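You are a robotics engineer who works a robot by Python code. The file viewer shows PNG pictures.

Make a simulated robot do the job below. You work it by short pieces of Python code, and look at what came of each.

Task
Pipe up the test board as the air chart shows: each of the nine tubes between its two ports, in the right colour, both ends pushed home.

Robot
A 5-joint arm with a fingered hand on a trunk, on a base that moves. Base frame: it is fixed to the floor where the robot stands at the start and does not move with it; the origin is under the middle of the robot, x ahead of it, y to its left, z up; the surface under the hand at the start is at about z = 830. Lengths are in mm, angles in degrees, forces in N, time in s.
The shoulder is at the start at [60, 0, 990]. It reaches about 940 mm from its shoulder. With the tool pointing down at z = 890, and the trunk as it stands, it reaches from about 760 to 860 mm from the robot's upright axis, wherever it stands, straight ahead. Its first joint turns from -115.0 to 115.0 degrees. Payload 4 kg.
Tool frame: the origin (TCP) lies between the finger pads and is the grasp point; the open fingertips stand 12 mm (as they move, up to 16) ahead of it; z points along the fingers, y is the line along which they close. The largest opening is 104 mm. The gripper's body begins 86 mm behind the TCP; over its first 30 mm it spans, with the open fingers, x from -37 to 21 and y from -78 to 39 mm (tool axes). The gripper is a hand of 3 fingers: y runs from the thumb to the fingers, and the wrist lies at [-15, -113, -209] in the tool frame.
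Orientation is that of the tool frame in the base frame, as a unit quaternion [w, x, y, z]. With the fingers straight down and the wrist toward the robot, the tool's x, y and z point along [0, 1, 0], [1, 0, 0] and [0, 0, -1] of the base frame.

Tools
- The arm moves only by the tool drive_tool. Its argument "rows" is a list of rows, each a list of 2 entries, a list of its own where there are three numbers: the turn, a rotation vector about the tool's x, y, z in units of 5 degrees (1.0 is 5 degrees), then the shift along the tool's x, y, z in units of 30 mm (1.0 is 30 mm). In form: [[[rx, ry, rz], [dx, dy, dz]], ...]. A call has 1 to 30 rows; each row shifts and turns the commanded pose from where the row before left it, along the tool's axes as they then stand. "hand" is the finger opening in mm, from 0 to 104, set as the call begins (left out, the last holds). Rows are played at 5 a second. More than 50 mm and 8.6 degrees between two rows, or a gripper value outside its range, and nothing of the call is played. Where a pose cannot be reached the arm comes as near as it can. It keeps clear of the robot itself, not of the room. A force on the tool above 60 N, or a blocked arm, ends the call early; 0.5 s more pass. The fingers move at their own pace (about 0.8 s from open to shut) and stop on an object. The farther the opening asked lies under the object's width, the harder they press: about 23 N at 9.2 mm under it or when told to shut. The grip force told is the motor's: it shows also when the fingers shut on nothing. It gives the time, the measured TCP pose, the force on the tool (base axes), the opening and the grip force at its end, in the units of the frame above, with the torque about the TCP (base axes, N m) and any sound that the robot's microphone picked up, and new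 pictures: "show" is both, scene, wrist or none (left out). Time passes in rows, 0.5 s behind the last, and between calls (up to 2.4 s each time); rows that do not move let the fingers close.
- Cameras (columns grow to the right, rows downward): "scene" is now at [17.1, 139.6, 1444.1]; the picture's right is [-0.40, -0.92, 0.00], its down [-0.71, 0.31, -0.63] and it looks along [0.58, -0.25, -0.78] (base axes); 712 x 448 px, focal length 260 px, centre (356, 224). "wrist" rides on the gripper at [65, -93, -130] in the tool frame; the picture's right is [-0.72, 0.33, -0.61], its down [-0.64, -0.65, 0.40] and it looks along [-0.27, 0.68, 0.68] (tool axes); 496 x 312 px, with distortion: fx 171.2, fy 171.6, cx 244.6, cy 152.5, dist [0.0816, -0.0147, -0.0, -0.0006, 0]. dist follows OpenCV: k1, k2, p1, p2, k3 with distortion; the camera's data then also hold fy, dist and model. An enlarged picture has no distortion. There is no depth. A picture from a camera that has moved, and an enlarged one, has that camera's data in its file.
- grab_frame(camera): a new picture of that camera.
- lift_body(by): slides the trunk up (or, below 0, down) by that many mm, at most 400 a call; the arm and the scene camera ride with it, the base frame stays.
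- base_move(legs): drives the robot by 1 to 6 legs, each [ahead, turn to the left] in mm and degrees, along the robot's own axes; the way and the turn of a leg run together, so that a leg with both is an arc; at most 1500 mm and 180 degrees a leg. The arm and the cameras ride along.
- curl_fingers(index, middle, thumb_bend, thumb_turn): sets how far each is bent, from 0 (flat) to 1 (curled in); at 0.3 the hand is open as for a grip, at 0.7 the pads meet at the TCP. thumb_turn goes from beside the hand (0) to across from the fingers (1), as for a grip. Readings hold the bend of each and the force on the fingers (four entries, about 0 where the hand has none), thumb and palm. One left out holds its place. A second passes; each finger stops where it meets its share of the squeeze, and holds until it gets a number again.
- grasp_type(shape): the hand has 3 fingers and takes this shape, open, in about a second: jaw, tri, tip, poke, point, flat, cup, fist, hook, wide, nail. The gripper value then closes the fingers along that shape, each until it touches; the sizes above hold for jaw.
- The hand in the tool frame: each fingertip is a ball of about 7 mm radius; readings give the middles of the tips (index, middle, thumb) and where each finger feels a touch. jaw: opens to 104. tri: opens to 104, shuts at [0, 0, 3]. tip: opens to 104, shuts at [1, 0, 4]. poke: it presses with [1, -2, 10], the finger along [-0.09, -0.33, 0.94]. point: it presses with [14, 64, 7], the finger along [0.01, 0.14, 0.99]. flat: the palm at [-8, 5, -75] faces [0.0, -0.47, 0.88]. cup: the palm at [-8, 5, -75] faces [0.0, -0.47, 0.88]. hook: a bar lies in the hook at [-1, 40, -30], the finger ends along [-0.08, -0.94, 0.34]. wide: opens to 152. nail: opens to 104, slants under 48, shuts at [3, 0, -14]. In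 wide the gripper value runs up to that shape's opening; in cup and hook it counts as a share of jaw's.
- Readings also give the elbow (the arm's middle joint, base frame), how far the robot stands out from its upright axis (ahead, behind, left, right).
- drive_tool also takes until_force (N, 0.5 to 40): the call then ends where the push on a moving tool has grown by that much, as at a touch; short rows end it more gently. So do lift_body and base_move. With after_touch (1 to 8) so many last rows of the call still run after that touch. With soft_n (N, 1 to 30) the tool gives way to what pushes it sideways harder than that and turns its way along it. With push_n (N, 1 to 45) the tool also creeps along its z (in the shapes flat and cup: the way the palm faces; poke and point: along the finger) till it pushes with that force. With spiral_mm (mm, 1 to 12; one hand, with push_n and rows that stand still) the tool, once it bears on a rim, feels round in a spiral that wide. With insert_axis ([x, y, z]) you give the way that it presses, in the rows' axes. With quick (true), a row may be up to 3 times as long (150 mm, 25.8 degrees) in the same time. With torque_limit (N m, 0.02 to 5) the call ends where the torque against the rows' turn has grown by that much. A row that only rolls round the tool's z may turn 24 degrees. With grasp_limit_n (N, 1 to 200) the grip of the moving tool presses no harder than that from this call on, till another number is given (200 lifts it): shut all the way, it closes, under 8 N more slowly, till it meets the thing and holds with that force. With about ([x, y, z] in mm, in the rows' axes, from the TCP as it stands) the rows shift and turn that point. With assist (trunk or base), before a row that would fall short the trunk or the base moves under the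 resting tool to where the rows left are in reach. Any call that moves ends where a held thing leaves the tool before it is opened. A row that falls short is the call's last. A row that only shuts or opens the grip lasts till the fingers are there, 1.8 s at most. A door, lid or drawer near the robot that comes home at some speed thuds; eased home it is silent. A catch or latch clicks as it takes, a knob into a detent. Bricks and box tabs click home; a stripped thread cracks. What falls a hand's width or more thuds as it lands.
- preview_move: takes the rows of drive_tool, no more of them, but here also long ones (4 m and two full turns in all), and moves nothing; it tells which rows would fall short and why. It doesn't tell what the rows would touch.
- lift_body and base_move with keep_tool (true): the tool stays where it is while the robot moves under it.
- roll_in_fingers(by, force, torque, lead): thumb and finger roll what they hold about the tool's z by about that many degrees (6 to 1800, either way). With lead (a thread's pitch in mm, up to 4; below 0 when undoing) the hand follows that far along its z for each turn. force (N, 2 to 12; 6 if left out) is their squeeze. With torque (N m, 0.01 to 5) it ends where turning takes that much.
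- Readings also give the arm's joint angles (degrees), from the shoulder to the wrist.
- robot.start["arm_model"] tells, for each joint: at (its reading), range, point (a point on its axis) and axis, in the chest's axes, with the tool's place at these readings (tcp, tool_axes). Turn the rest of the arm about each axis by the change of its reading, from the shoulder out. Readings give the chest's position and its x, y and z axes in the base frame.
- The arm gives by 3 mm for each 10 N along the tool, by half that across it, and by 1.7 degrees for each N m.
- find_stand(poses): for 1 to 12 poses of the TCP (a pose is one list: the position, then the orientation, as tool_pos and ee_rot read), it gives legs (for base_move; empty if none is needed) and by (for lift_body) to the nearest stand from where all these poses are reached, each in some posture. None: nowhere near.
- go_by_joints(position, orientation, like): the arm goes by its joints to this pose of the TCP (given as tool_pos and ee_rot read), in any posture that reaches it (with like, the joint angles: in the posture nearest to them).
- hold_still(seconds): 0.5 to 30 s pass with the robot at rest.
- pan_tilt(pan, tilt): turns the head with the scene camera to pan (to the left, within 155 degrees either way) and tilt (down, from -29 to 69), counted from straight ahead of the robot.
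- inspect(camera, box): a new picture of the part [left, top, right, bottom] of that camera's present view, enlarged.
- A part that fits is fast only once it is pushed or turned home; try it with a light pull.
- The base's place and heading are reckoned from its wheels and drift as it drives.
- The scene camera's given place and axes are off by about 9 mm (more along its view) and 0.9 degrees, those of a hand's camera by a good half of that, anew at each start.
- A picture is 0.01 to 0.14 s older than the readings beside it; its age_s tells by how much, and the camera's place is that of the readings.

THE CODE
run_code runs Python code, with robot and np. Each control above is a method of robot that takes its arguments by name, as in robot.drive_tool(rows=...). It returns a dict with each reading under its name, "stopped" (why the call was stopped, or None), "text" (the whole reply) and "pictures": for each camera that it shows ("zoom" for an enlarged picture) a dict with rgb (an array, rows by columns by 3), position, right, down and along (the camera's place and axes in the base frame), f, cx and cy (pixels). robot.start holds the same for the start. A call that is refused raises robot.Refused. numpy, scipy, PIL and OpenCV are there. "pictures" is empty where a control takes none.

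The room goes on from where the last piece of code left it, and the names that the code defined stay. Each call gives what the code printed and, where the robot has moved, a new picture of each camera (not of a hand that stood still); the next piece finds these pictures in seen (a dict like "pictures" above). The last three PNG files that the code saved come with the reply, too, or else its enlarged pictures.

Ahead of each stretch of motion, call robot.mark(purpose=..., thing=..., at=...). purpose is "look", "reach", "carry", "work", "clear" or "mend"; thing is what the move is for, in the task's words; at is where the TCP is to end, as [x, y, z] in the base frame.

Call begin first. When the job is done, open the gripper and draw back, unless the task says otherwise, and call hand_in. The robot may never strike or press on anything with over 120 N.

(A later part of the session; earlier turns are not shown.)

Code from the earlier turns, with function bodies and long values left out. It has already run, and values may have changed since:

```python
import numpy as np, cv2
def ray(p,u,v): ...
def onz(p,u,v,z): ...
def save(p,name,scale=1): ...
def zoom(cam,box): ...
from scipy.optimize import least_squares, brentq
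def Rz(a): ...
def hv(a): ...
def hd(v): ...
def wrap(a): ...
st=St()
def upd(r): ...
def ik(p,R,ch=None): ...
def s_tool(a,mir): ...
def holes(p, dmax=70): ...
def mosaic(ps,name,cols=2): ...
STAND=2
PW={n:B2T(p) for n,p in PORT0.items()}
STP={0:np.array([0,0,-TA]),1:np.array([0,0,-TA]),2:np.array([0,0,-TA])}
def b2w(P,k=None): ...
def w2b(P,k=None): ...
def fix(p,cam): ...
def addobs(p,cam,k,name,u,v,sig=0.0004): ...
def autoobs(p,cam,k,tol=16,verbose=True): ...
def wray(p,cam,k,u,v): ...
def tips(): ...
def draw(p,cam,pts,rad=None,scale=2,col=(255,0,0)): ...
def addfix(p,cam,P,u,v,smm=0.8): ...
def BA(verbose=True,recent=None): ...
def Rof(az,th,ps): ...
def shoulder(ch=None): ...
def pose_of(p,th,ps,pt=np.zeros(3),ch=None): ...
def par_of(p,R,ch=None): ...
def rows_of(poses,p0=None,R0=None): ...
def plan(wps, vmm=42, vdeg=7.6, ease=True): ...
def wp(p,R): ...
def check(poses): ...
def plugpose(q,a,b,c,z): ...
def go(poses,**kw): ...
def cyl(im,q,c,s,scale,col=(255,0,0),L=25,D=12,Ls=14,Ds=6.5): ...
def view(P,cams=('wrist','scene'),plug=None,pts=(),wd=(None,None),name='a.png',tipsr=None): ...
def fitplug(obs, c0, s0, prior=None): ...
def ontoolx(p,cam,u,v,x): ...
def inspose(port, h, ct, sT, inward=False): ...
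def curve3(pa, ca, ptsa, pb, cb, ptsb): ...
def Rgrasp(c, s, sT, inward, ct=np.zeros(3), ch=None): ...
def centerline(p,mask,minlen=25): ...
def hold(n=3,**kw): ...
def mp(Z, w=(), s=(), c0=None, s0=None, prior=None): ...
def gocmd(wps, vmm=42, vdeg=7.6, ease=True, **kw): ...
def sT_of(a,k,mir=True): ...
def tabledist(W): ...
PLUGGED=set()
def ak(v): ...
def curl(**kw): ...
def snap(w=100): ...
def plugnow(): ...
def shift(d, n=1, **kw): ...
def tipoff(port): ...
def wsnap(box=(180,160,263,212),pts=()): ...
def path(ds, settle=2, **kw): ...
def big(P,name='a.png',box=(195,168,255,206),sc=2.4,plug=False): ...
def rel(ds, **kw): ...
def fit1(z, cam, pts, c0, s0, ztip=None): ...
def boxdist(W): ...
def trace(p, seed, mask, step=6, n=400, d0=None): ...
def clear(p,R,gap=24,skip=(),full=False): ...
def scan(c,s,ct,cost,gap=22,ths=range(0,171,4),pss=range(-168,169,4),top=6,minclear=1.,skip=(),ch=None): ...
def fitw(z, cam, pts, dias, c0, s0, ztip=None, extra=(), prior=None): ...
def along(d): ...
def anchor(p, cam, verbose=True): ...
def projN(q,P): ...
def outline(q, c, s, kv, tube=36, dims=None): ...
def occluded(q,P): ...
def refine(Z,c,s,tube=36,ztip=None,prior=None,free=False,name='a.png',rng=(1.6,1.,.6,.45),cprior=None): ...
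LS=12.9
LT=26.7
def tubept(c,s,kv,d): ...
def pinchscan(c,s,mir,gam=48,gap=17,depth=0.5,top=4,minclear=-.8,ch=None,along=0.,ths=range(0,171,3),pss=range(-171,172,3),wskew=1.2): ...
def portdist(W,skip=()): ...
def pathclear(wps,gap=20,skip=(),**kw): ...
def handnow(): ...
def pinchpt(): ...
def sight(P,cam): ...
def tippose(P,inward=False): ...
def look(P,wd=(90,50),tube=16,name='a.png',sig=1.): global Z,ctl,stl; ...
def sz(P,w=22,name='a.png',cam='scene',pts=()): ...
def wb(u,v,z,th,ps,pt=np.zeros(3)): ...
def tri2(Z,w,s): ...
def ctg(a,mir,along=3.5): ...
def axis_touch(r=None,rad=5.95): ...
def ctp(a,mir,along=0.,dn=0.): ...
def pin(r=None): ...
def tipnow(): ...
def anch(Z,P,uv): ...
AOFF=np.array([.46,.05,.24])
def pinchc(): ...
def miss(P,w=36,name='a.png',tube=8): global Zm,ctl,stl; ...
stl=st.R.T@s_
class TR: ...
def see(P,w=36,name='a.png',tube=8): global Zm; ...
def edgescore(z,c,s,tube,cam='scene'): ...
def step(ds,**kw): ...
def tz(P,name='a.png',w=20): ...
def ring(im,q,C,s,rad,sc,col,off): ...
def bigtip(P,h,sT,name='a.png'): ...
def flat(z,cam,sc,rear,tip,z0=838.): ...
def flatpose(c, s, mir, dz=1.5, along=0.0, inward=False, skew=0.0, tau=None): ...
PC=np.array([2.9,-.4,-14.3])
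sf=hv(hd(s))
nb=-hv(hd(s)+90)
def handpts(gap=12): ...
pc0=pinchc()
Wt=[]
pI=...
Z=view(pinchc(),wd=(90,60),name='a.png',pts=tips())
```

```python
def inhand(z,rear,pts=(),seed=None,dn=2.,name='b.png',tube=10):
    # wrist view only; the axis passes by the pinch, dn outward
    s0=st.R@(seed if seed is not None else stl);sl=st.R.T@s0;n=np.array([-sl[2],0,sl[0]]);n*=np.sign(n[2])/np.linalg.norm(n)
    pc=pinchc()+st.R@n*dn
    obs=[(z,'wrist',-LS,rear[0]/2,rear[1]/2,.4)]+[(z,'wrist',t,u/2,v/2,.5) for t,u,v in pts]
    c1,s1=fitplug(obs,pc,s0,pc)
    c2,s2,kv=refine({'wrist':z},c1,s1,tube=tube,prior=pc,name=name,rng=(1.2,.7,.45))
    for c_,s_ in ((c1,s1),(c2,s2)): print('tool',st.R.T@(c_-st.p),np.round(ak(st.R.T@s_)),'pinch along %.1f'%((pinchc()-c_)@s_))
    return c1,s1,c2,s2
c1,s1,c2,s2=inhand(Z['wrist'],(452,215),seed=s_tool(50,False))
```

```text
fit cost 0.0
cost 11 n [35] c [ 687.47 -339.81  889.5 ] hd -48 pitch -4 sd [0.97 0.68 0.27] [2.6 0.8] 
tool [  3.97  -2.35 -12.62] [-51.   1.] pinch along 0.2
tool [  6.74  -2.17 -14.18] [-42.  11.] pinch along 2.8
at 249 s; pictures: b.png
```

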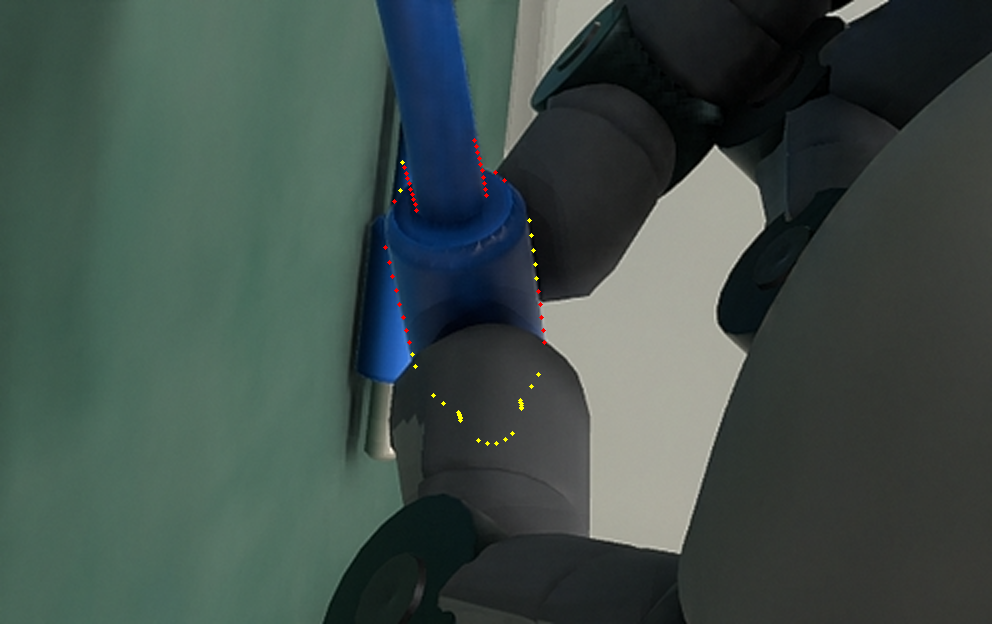

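```python
stl=sT_of(45,5,False);ctl=np.array([5.3,-2.3,-13.4])
PJ=w2b(PW['JO']);pI,RI=inspose('JO',14,ctl,stl);wI=wp(pI,RI);print(wI)
W=[wb(690,-330,965,36,-35),wb(640,-440,1015,37,15),wb(590,-565,1000,37,52),np.r_[pI+[4,4,20],wI[3:]],wI]
P=pathclear(W,gap=8)
print([round(b2w(p+R@np.array([3,50,-45]))[0]) for p,R in P])
st.cmd=None
r=gocmd(W);pin()
if not r['stopped']: Z=view(PJ+[0,0,18],wd=(110,56),name='a.png',plug=plugnow(),pts=[PJ])
```

```text
[ 481.96 -656.39  925.78   37.95   63.29]
n 22 all ok True qmin [-22.  15.   0.  97.   0.  -4. -52.] qmax [ 15.  32.   0. 107.   0.  10.  63.]
[47.4, 70.1, 81.5, 73.7, 58.6, 42.6, 28.2, 20.0, 11.7, 18.2, 26.9, 37.2, 48.6, 60.7, 72.6, 83.8, 95.5, 108.5, 99.4, 71.4, 45.6, 32.3]
[751, 739, 728, 720, 714, 709, 703, 698, 691, 684, 675, 664, 653, 640, 627, 613, 598, 581, 562, 543, 532, 529]
t 250 stop stopped in row 3: the held thing left the tool; the commanded pose is now the measured one pos [ 677.2 -358.5  917.2] err [195.24 297.89  -8.58] rot err 135.6 F [0.0, 0.6, -0.7] gap 0.0 grip 6.6
no pinch [[3.4, 4.9, -13.6], [3.0, -7.0, -14.3]] None [0.1, 0.0, 0.0, 0.0, 0.0, 0.0]
at 250 s; pictures: scene, wrist
```

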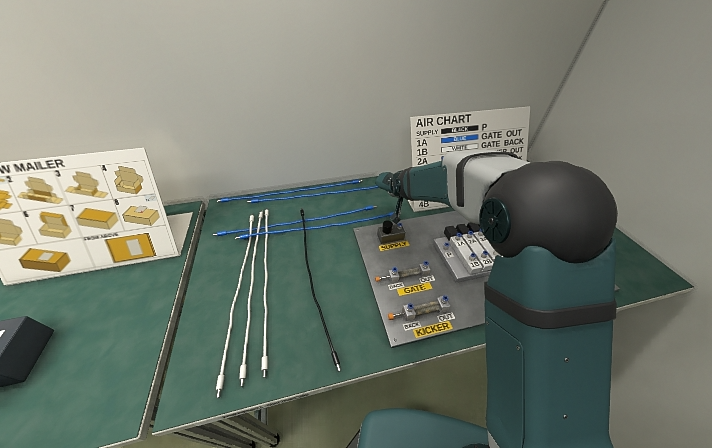

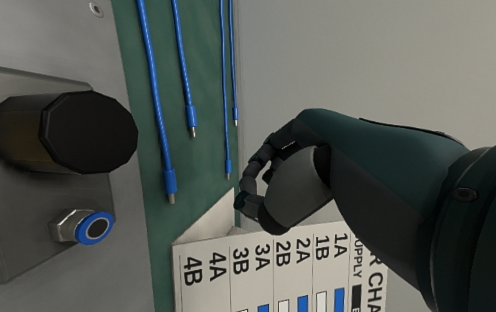

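```python
def handpts(gap=24):
    g=gap/2+7;P=[]
    for ch in (np.array([[.5,g,4],[1.5,g*.85+14,-7],[3,g*.55+33,-31],[6.6,34,-80]]),np.array([[-9,-4,-55],[-9,4,-38],[-10,30,-32],[-12,34,-80]])):
        for i in range(3):
            for t in np.linspace(0,1,4 if i<2 else 7)[:-1]: P.append(np.r_[ch[i]+(ch[i+1]-ch[i])*t,6.7 if i==0 and t<.5 else (7.5 if i<2 and t<.5 else 8.5)])
    P.append([.5,g+1,9,3.])
    ch=np.array([[0,-g-.5,3],[0,-g-8,-18],[0,-g*.5-30,-51],[0,-32,-80],[-3,-25,-105]]);rd=[7,9,11,20,22]
    P.append([0,-g-4,10,3.])
    for i in range(4):
        for t in np.linspace(0,1,5)[:-1]: P.append(np.r_[ch[i]+(ch[i+1]-ch[i])*t,rd[i]+(rd[i+1]-rd[i])*t])
    for t in np.linspace(0,1,7): P.append(np.r_[np.array([-3,26,-82])*(1-t)+np.array([-12,-50,-128])*t,17+13*t])
    P+=[[-15,-66,-146,42],[-15,-90,-178,48],[-15,-113,-209,52],[68,-100,-137,20],[35,-88,-143,10]]
    return np.array(P,float)
PC=np.array([.6,-.7,3.5]);UP_=np.array([.04,1,.05]);UP_/=np.linalg.norm(UP_)
zk=zoom('scene',[305,340,375,385]);zf=zoom('scene',[205,190,345,260]);mosaic([cv2.resize(z['rgb'],None,fx=1.39,fy=1.39) for z in (zk,zf)],'a.png')
```

```text
at 250 s; pictures: a.png
```

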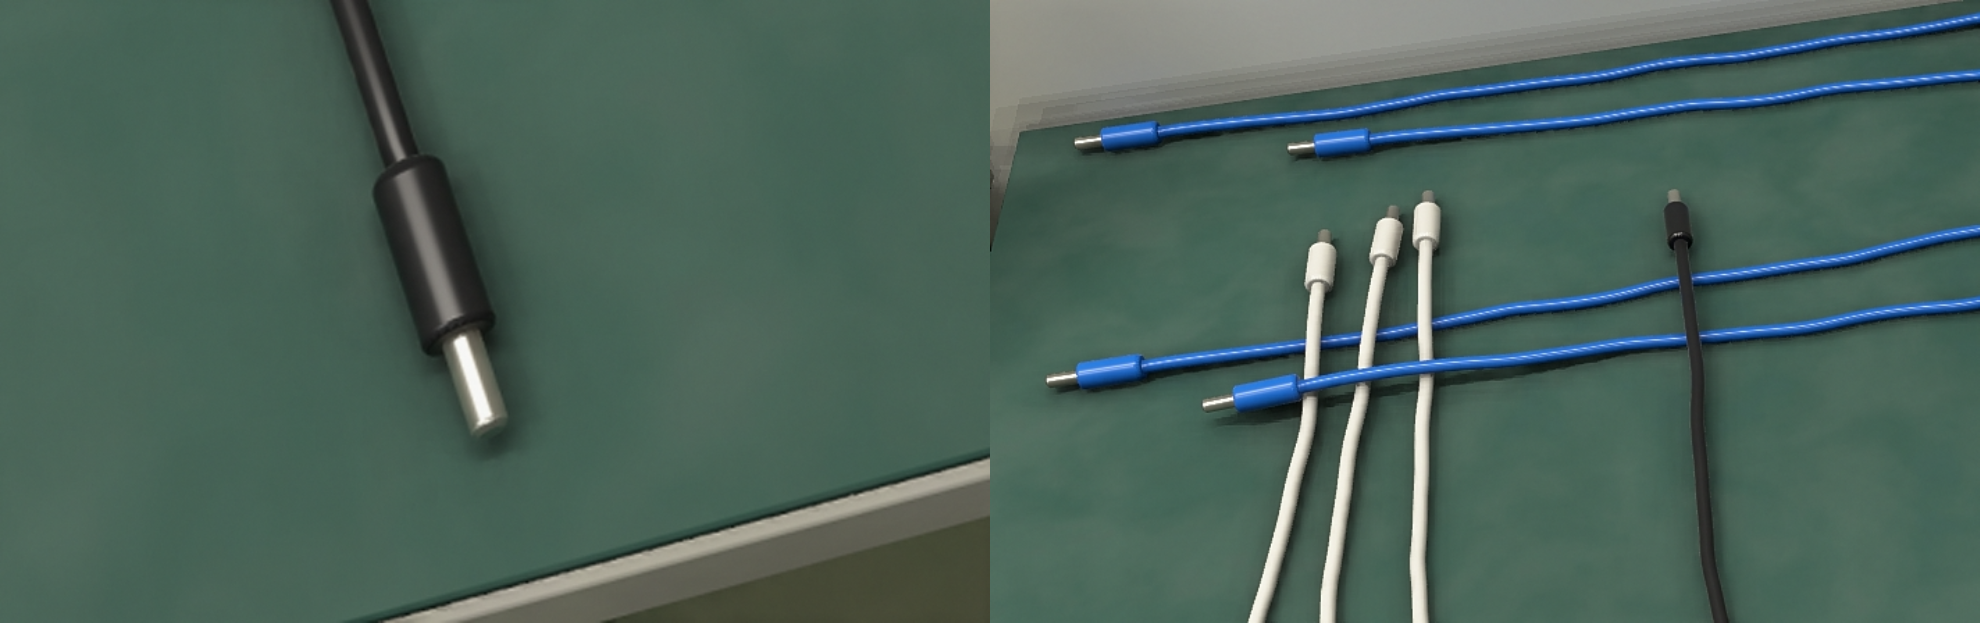

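```python
def zsh(z): z=dict(z);z['position']=np.array(z['position'])+AOFF;return z
ck,sk_=flat(zsh(zk),'scene',1.39,(407,172),(490,424))
ckb=b2w(ck);hk=hd(sk_)+STP[STAND][2];print(ckb,hk)
cf_,sf_=flat(zsh(zf),'scene',1.39,(1680-990,240),(1673-990,194),839.)
import contextlib
@contextlib.contextmanager
def stand(u,v,h,z=990.):
    sv=(st.cp,st.cR);p=w2b(np.array([u,v,z],float));st.cp=p;st.cR=Rz(h-STP[STAND][2])
    try: yield
    finally: st.cp,st.cR=sv
for (u,v,h,z) in ((-30,160,-45,990),(-30,160,-45,1060),(-10,130,-35,990),(-40,200,-45,1040)):
  with stand(u,v,h,z):
    print('--',u,v,h,z)
    for tau in (50,56):
        p,R,t_,k_=flatpose(ck,sk_,True,inward=True,tau=tau,dz=.5);print(' pick tau',tau,'skew %.0f'%k_,np.round(par_of(p,R)),ik(p,R)[0].round(),ik(p,R)[2],clear(p,R,17))
    for port in ('P','SUP'):
        pI,RI=inspose(port,-13,PC,s_tool(36,True));print(' ',port,np.round(par_of(pI,RI)),ik(pI,RI)[0].round(),ik(pI,RI)[2],clear(pI,RI,8,skip=(port,)),'y hd %.0f'%(hd(RI[:,1])+6))
```

```text
len 38.4 board [312.55 -39.59 838.  ] hd base -177 rel radial 154 dist 321
[312.55 -39.59 838.  ] -171.3426843719153
len 33.6 board [786.87 -13.3  839.  ] hd base -6 rel radial -15 dist 767
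-- -30 160 -45 990
 pick tau 50 skew 19 [ 149. -117.] [ -24.   46.    0.   91.    0.  102. -117.] True (-1.2, [0.0, -20.0, 10.0])
 pick tau 56 skew 16 [ 153. -112.] [ -24.   49.    0.   88.    0.  106. -112.] True (-0.6, [0.0, 16.0, 4.0])
  P [ 40. -50.] [ -1.  39.   0.  83.   0.   8. -50.] True (9.7, [0.0, 12.0, 9.0]) y hd -6
  SUP [ 40. -50.] [-12.  38.   0.  82.   0.  10. -50.] True (12.3, [1.0, 19.0, -3.0]) y hd 5
-- -30 160 -45 1060
 pick tau 50 skew 19 [ 149. -117.] [ -24.   55.    0.   89.    0.   96. -117.] True (-1.2, [0.0, -20.0, 10.0])
 pick tau 56 skew 16 [ 153. -112.] [ -24.   58.    0.   85.    0.  100. -112.] True (-0.6, [0.0, 16.0, 4.0])
  P [ 40. -50.] [ -1.  46.   0.  84.   0.   0. -50.] True (9.7, [0.0, 12.0, 9.0]) y hd -6
  SUP [ 40. -50.] [-12.  44.   0.  84.   0.   2. -50.] True (12.3, [1.0, 19.0, -3.0]) y hd 5
-- -10 130 -35 990
 pick tau 50 skew 21 [ 149. -117.] [ -16.   42.    0.  100.    0.   98. -117.] True (-1.2, [0.0, -20.0, 10.0])
 pick tau 56 skew 19 [ 153. -112.] [ -16.   45.    0.   97.    0.  101. -112.] True (-0.6, [0.0, 16.0, 4.0])
  P [ 40. -50.] [  9.  34.   0.  92.   0.   4. -50.] True (9.7, [0.0, 12.0, 9.0]) y hd -6
  SUP [ 40. -50.] [ -3.  33.   0.  91.   0.   6. -50.] True (12.2, [1.0, 19.0, -3.0]) y hd 6
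-- -40 200 -45 1040
 pick tau 50 skew 14 [ 149. -117.] [ -19.   56.    0.   82.    0.  101. -117.] True (-1.2, [0.0, -20.0, 10.0])
 pick tau 56 skew 11 [ 153. -112.] [ -19.   59.    0.   78.    0.  106. -112.] True (-0.6, [0.0, 16.0, 4.0])
  P [ 40. -50.] [  0.  49.   0.  73.   0.   7. -50.] True (9.4, [0.0, 12.0, 9.0]) y hd -7
  SUP [ 40. -50.] [-10.  47.   0.  74.   0.   9. -50.] True (12.9, [1.0, 19.0, -3.0]) y hd 3
at 250 s; pictures: none, as the robot has not moved
```

```python
def legs_to(u,v,h,L1=-80,L3=-60):
    T=w2b(np.array([u,v,0.]))[:2];hT=h-STP[STAND][2];x0,y0,h0=st.base
    def arc(L,t,h): 
        ch=L*(np.sinc(t/360.));return ch*hv(h+t/2)[:2]
    def f(x):
        t1,L2=x;t3=wrap(hT-h0-t1);return np.array([x0,y0])+arc(L1,t1,h0)+L2*hv(h0+t1)[:2]+arc(L3,t3,h0+t1)-T
    dd=T-[x0,y0];sg=np.sign(L1) or 1;g=wrap(np.degrees(np.arctan2(dd[1]*sg,dd[0]*sg))-h0)
    so=least_squares(f,[g,sg*np.linalg.norm(dd)*.7]);t1,L2=so.x
    return [[float(L1),float(t1)],[float(L2),0.],[float(L3),float(wrap(hT-h0-t1))]]
def newstand():
    global STAND
    STP[STAND+1]=STP[STAND].copy();STAND+=1;st.cmd=None
LG=legs_to(-50,220,-45);print(LG)
robot.mark(purpose='reach',thing='black tube (SUPPLY - P), first plug',at=ck.tolist())
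r=upd(robot.grasp_type(shape='tip'));st.cmd=None
W=[wb(640,-250,1000,55,-70),wb(400,-215,1000,108,-100)];P=pathclear(W,gap=60)
r=gocmd(W,hand=18,grasp_limit_n=200,vmm=48)
r=upd(robot.base_move(legs=LG));print(r['stopped'],st.base,b2w(np.r_[st.base[:2],0]));newstand()
```

```text
[[-80.0, -65.85465052513347], [-297.90270172986953, 0.0], [-60.0, 47.67267461837662]]
n 15 all ok True qmin [ -34.    9.    0.   95.    0.    1. -100.] qmax [-22.  27.   0. 104.   0.  86. -52.]
[65.9, 73.3, 83.4, 92.0, 85.3, 78.0, 77.4, 80.4, 92.7, 99.4, 90.0, 90.1, 100.2, 90.6, 88.3]
t 255 stop None pos [ 367.8 -233.2 1003.4] err [-0.87 -1.41  3.4 ] rot err 0.1 F [-0.3, -0.5, -0.6] gap 18.0 grip 0.1
None [-15.7 243.1 -52.6] [-31.77 217.24   0.  ]
at 262 s; pictures: scene, wrist
```

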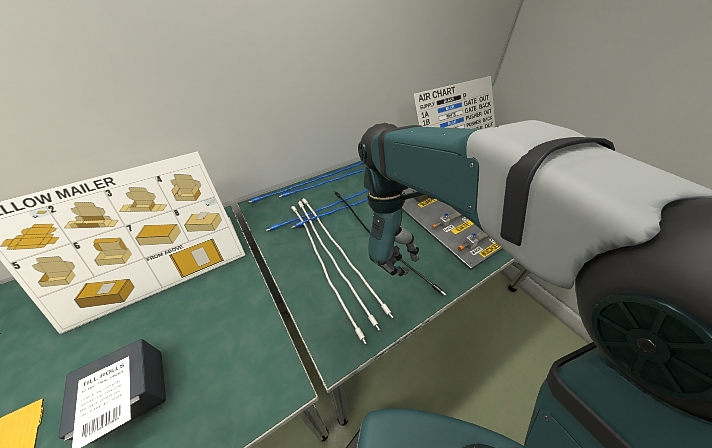

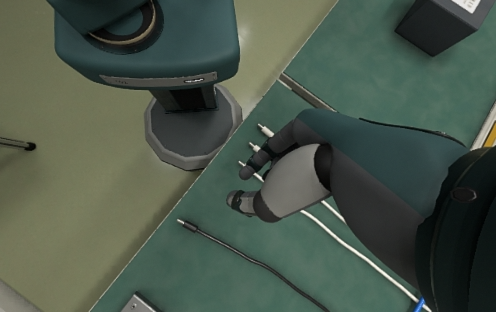

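```python
def relocalise(pics,tol=30):
    # rigid fit of the stand from port holes
    obs=[]
    for p,cam in pics:
        q=fix(p,cam)
        for u,v,a in holes(p): obs.append((ray(q,u,v),cam))
    S=STP[STAND].copy();names=[n for n in PW if n not in PLUGGED]
    def W2(n,S): Q=PW[n]-[S[0],S[1],0];return Rz(-S[2])@Q
    for it in range(3):
        M=[]
        for (o,d),cam in obs:
            n=min(names,key=lambda n:np.linalg.norm(np.cross(W2(n,S)-o,d)));e=np.linalg.norm(np.cross(W2(n,S)-o,d))
            if e<(tol if it==0 else 6): M.append((n,o,d,e))
        S0=STP[STAND];bp=np.r_[st.base[:2],0]
        def f(S): return np.concatenate([np.cross(W2(n,S)-o,d)/.5 for n,o,d,e in M]+[(Rz(S[2])@bp+[S[0],S[1],0]-Rz(S0[2])@bp-[S0[0],S0[1],0])[:2]/20,[(S[2]-S0[2])/3]])
        so=least_squares(f,S,loss='soft_l1');S=so.x
    STP[STAND]=S;print([(n,round(np.linalg.norm(np.cross(W2(n,S)-o,d)),1)) for n,o,d,e in M],S,'base at',b2w(np.r_[st.base[:2],0]),'hd %.1f'%(st.base[2]+S[2]))
z1=zoom('scene',[425,200,505,265]);save(z1,'b.png',1.39)
relocalise([(z1,'scene')])
c=w2b(ckb);s=hv(hk-STP[STAND][2])
Z=view(c,wd=(80,60),name='a.png',plug=(c,s))
```

```text
[('KB', np.float64(0.0)), ('GB', np.float64(0.0))] [ -0.74 -16.85   6.42] base at [-43.54 222.97   0.  ] hd -46.2
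at 262 s; pictures: b.png, a.png
```

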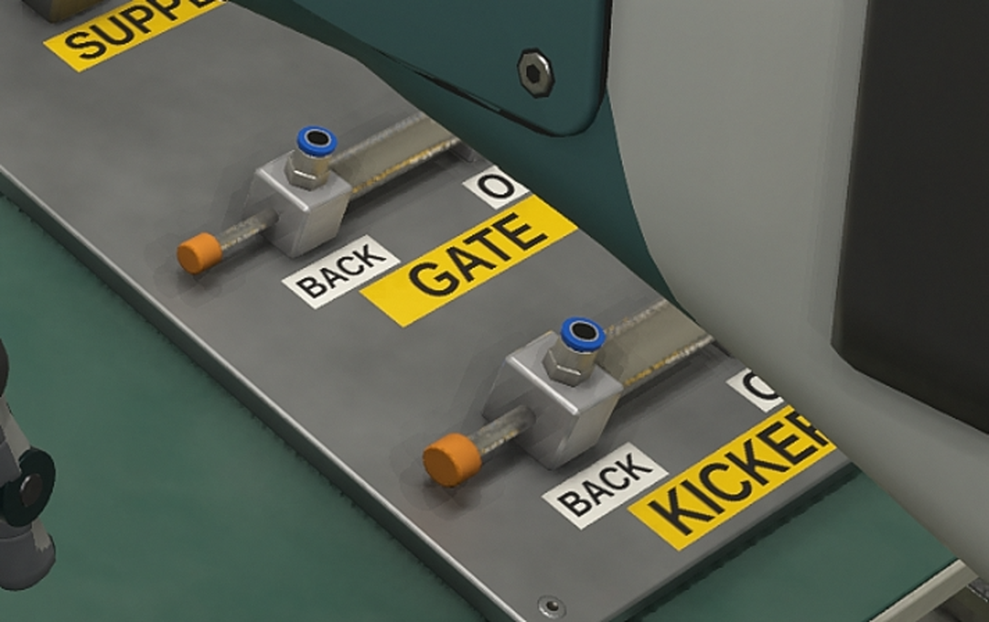

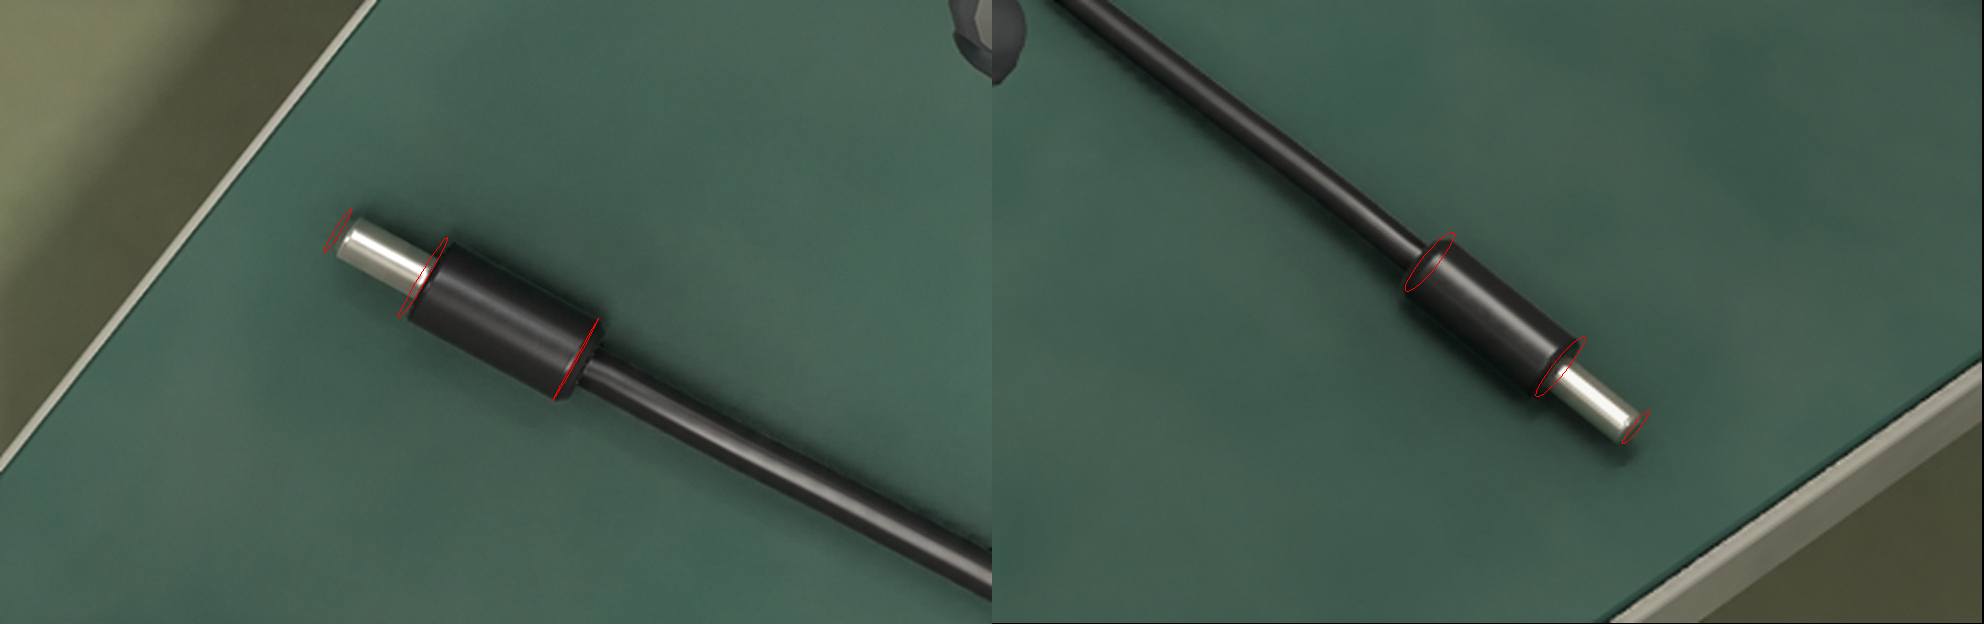

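```python
c,s,kv=refine(Z,c,s,tube=24,name=None);print(b2w(c))
def clear2(p,R,gap=18,skip=()):
    d,H,W=clear(p,R,gap,skip,full=True);m=(H[:,2]<-12);k=np.where(m)[0][np.argmin(d[m])];return round(float(d[~m].min()),1),round(float(d[k]),1),H[k,:3].round().tolist()
for tau in (48,54,60):
    p,R,t_,k_=flatpose(c,hv(hd(s)),True,inward=True,tau=tau,dz=.5,along=-2);print(tau,'skew %.0f'%k_,np.round(par_of(p,R)),ik(p,R)[0].round(),ik(p,R)[2],clear2(p,R,17),np.round(ak(R.T@s)))
pG,RG,t_,k_=flatpose(c,hv(hd(s)),True,inward=True,tau=55,dz=.5,along=-2);wG=wp(pG,RG)
W=[np.r_[pG+[20,0,70],wG[3]-8,wG[4]],np.r_[pG+[0,0,16],wG[3:]]];P=pathclear(W,gap=18)
```

```text
cost 18 n [65, 55] c [310.08 -58.61 834.6 ] hd -178 pitch 0 sd [0.08 0.06 0.12] [0.1 0.4] 
[313.94 -40.41 834.6 ]
48 skew 12 [ 148. -119.] [ -17.   52.    0.   79.    0.  107. -119.] True (-4.8, 5.0, [0.0, -22.0, -13.0]) [42.  8.]
54 skew 9 [ 152. -113.] [ -18.   55.    0.   76.    0.  111. -113.] True (-4.1, 3.7, [0.0, -22.0, -13.0]) [36.  6.]
60 skew 7 [ 156. -109.] [ -18.   59.    0.   72.    0.  115. -109.] False (-4.1, 2.4, [0.0, -22.0, -13.0]) [30.  4.]
n 8 all ok True qmin [ -32.   12.    0.   75.    0.   90. -113.] qmax [ -18.   54.    0.  100.    0.  114. -102.]
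[149.3, 141.5, 127.4, 107.5, 82.3, 51.4, 24.5, 12.0]
at 262 s; pictures: none, as the robot has not moved
```

```python
def onplane(c,z,cam,z0=838.):
    o=fix(z,cam)['position'];return o+(c-o)*(z0-o[2])/(c[2]-o[2])
c=(onplane(c,Z['wrist'],'wrist')+onplane(c,Z['scene'],'scene'))/2;s=hv(hd(s))
pG,RG,t_,k_=flatpose(c,s,True,inward=True,tau=53,dz=.5,along=-2);wG=wp(pG,RG)
W=[np.r_[pG+[5,0,70],wG[3]-12,wG[4]],np.r_[pG+[0,0,17],wG[3]-1,wG[4]]];P=pathclear(W,gap=18)
r=gocmd(W)
Z=view(c,wd=(80,60),name='a.png',plug=(c,s),pts=tips())
```

```text
n 8 all ok True qmin [ -31.   12.    0.   77.    0.   89. -114.] qmax [ -18.   52.    0.  101.    0.  111. -102.]
[146.7, 134.5, 117.9, 98.2, 76.3, 51.3, 27.7, 16.2]
t 264 stop None pos [314.2 -54.1 857.8] err [-0.56  1.65  0.67] rot err 0.3 F [0.1, 0.2, 0.3] gap 18.0 grip 0.1
at 264 s; pictures: scene, wrist, a.png
```

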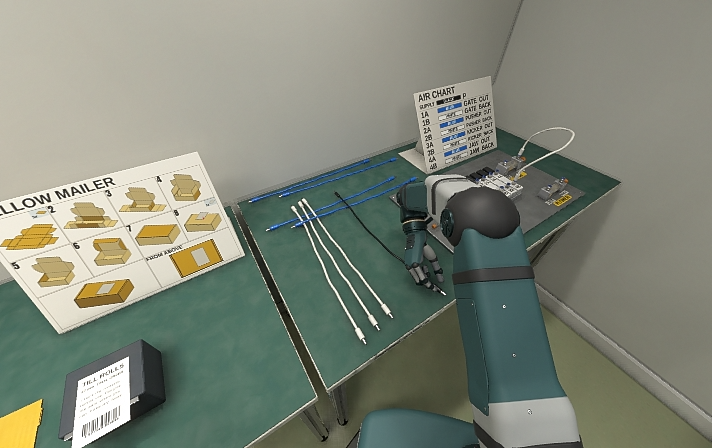

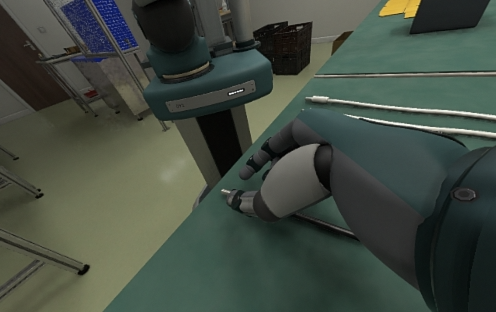

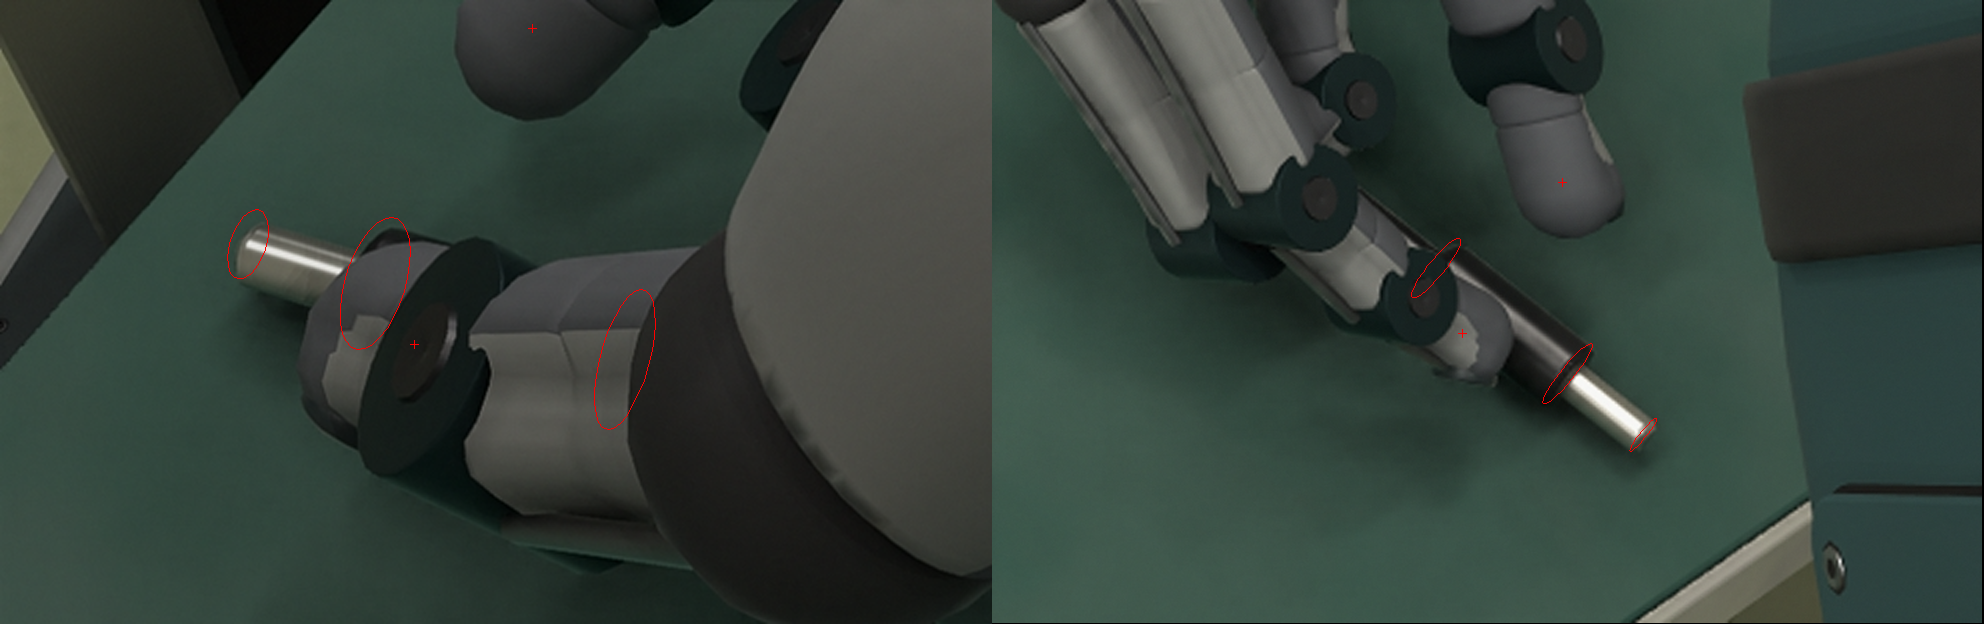

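```python
r=gocmd([np.r_[pG+[0,0,4],wG[3:]]],vmm=14)
r=rel([[0,0,-1.5]]*8,until_force=3)
print([t.round(1) for t in tips()[::2]],r['fingertips'],r.get('touch'),r['finger forces'])
Z=view(c,wd=(80,50),name='a.png',plug=(c,s),pts=tips())
```

```text
t 265 stop None pos [313.8 -53.6 842.4] err [-0.96  2.15 -1.73] rot err 0.4 F [-0.8, 0.2, -0.5] gap 18.0 grip 0.1
t 266 stopped in row 4: the force on the tool changed by as much as was asked; the commanded pose now lies on the row's line, as far along as the tool got pos [315.2 -55.7 840.3] F [0.8, 0.8, 2.2] None fing [0.1, 0.0, 0.0, 0.0, 2.1, 0.1] []
[array([310. , -41.3, 838.1]), array([314.8, -71.9, 838.6])] [[0.0, 15.0, 3.8], [-7.7, -2.8, -47.0], [0.4, -16.0, 3.2]] [None, None, [-4.5, -18.3, 12.2]] [0.1, 0.0, 0.0, 0.0, 2.1, 0.1]
at 266 s; pictures: scene, wrist, a.png
```

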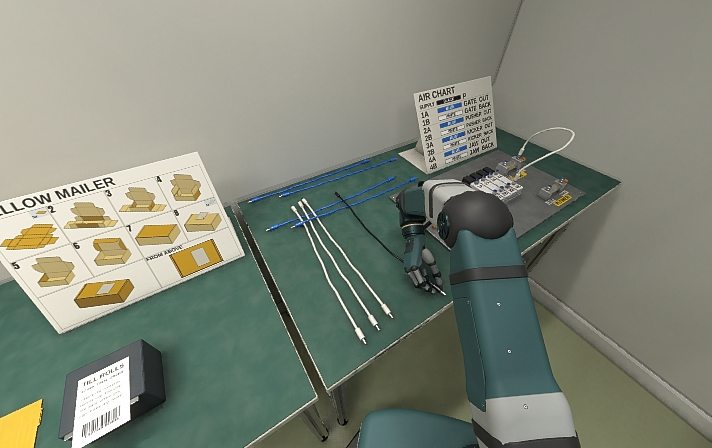

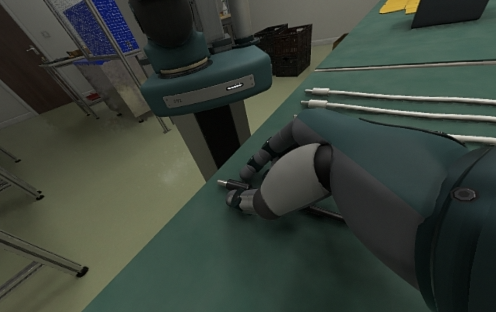

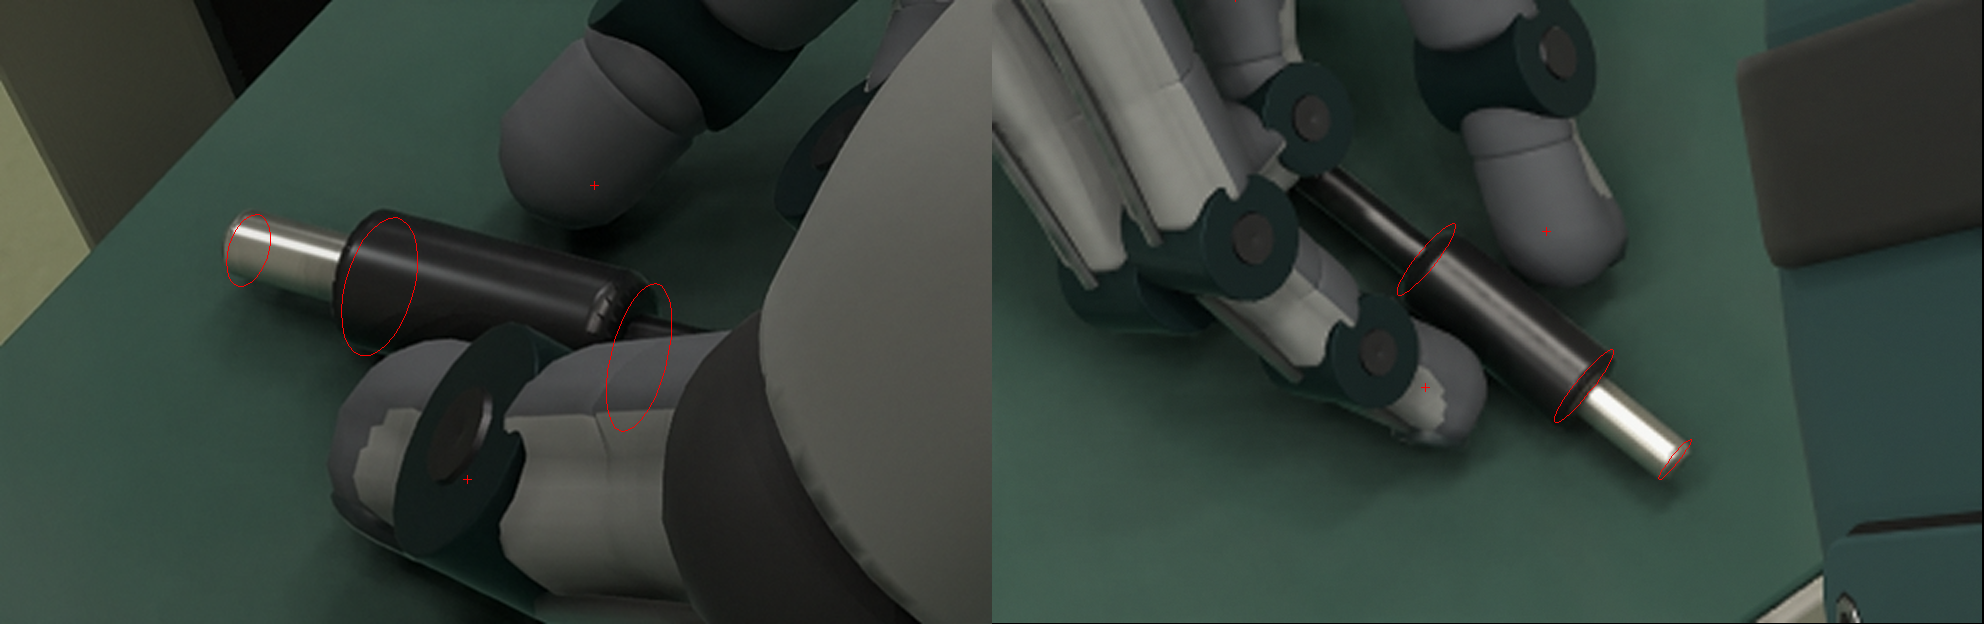

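```python
robot.mark(purpose='carry',thing='black tube (SUPPLY - P), first plug',at=(st.p+s*53).tolist())
r=rel([[0,0,.8],[0,0,0],[0,0,0]],hand=0,grasp_limit_n=5);pin()
print(b2w(pinchc()))
L=(b2w(pinchc())[0]-260.)/abs(hv(hd(s)+STP[STAND][2])[0]);print(L)
pc=pinchc();p,R,t_,k_=flatpose(pc+s*L,s,True,inward=True,tau=53,dz=.8);print(k_,wp(p,R))
st.cmd=None;r=gocmd([wp(p,R)],vmm=18);pin();print(b2w(pinchc()))
Z=view(pinchc(),wd=(80,50),name='a.png',pts=tips())
```

```text
t 267 None pos [313.9 -55.5 841.6] F [-0.2, -0.3, 1.4] [0.58, -0.04, 1.02] fing [3.1, 0.1, 0.0, 0.0, 3.2, 0.1] []
t 267.3 F 3.1 3.2 tips [ 1.  11.   4.7] [  0.8 -10.7   4.6] dist 21.7 axis pt [-2.22 -0.92  6.16] bias [-3.14 -1.25  1.52]
[313.25 -37.83 839.51]
53.86057783894398
4.364093155066055 [ 258.97  -57.2   841.94  151.2  -114.31]
t 269 stop None pos [259.  -56.8 841.8] err [ 0.03  0.4  -0.14] rot err 0.2 F [-0.1, 0.3, 0.4] gap 3.0 grip 3.0
t 268.7 F 2.9 2.7 tips [ 1.  11.   4.7] [  0.9 -10.6   3.1] dist 21.7 axis pt [-1.29  0.39  5.67] bias [-2.19 -0.43  1.65]
[259.31 -44.72 840.22]
at 269 s; pictures: scene, wrist, a.png
```

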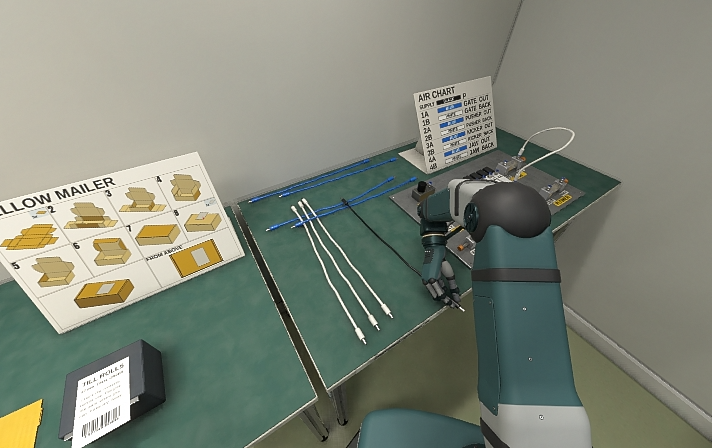

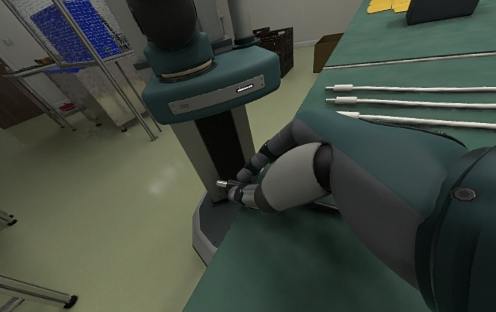

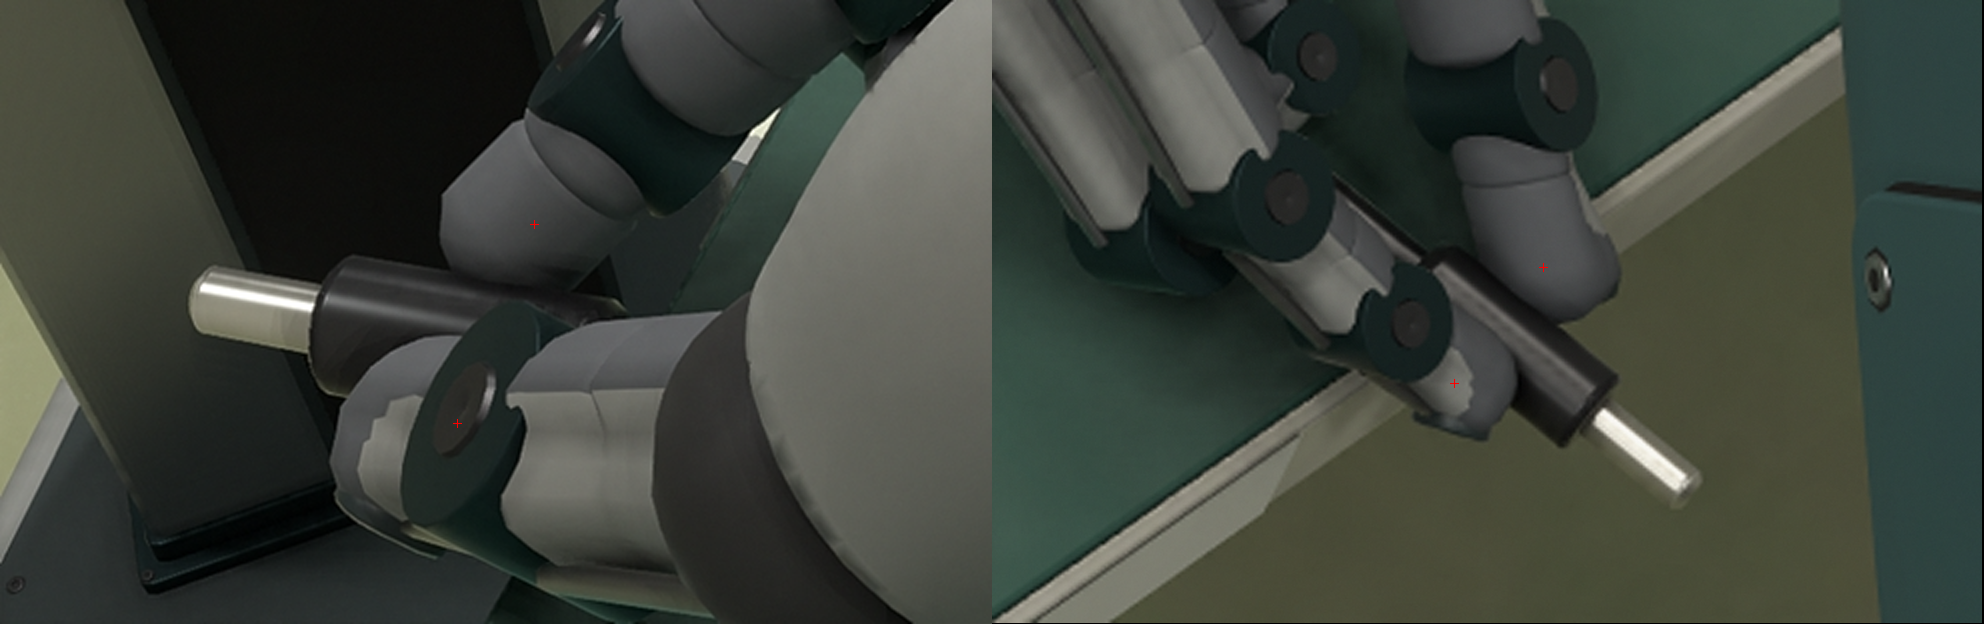

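```python
q=fix(Z['scene'],'scene')
for u,v in ((1100,545),(1700,125),(1110,555),(1705,135)): print(b2w(onz(q,(u-992)/1.39,v/1.39,832)))
c1,s1=mp(Z,w=[(LT,197,300),(LS,335,325)],s=[(LT,1688,492),(LS,1588,412),(-LS,1420,275)],c0=pinchc(),s0=s)
print(b2w(c1-LS*s1),st.R.T@(c1-st.p),ak(st.R.T@s1))
Zk=Z
```

```text
[267.24  14.7  832.  ]
[266.93 -94.47 832.  ]
[265.62  14.59 832.  ]
[265.56 -93.86 832.  ]
fit cost 7.8
c [253.44 -57.49 837.09] s [-1.   -0.05  0.01] hd -177 pitch 1
[270.28 -43.61 836.94] [-0.42 -0.4   7.3 ] (np.float64(37.51945467165086), np.float64(0.21211694243882356))
at 269 s; pictures: none, as the robot has not moved
```

```python
r=rel([-s*3.5+[0,0,-.8]]);r=rel([[0,0,0],[0,0,-1.5],[0,0,-1.5]],hand=15)
print(r['fingertips'],r.get('touch'))
Z=view(pinchc(),wd=(80,50),name='b.png')
c2,s2,kv=refine(Z,c1-s*3.5,s1,tube=0,name='a.png');sl=st.R.T@s2
def offs(c,s):
    F=np.array(st.r['fingertips'],float);u=st.R@(F[0]-F[2]);u/=np.linalg.norm(u);n=np.cross(u,s);n/=np.linalg.norm(n);n*=np.sign(n@st.R[:,2]);d=c-pinchc()
    print('outward %.1f along %.1f toward index %.1f skew %.0f'%(d@n,d@s,d@u,np.degrees(np.arcsin(u@s))),'a,k',np.round(ak(st.R.T@s)));return d@n,n
offs(c2,s2)
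```

```text
t 269 None pos [262.3 -57.5 840.8] F [-0.3, 0.2, 0.0] None fing [3.3, 0.1, 0.1, 0.0, 3.0, 0.0] []
t 271 None pos [264.1 -58.6 838.5] F [0.7, 0.3, 2.4] None fing [0.1, 0.0, 0.0, 0.0, 1.9, 0.0] []
[[0.3, 14.1, 5.1], [-8.9, -4.0, -48.1], [1.1, -14.8, 2.7]] [None, None, [-5.3, -15.1, 7.1]]
cost 19 n [36, 34] c [257.07 -57.92 837.16] hd -179 pitch -1 sd [0.08 0.06 0.08] [0.3 0.3] 
outward -0.6 along 3.5 toward index 1.5 skew 5 a,k [36.  2.]
at 271 s; pictures: scene, wrist, b.png, a.png
```

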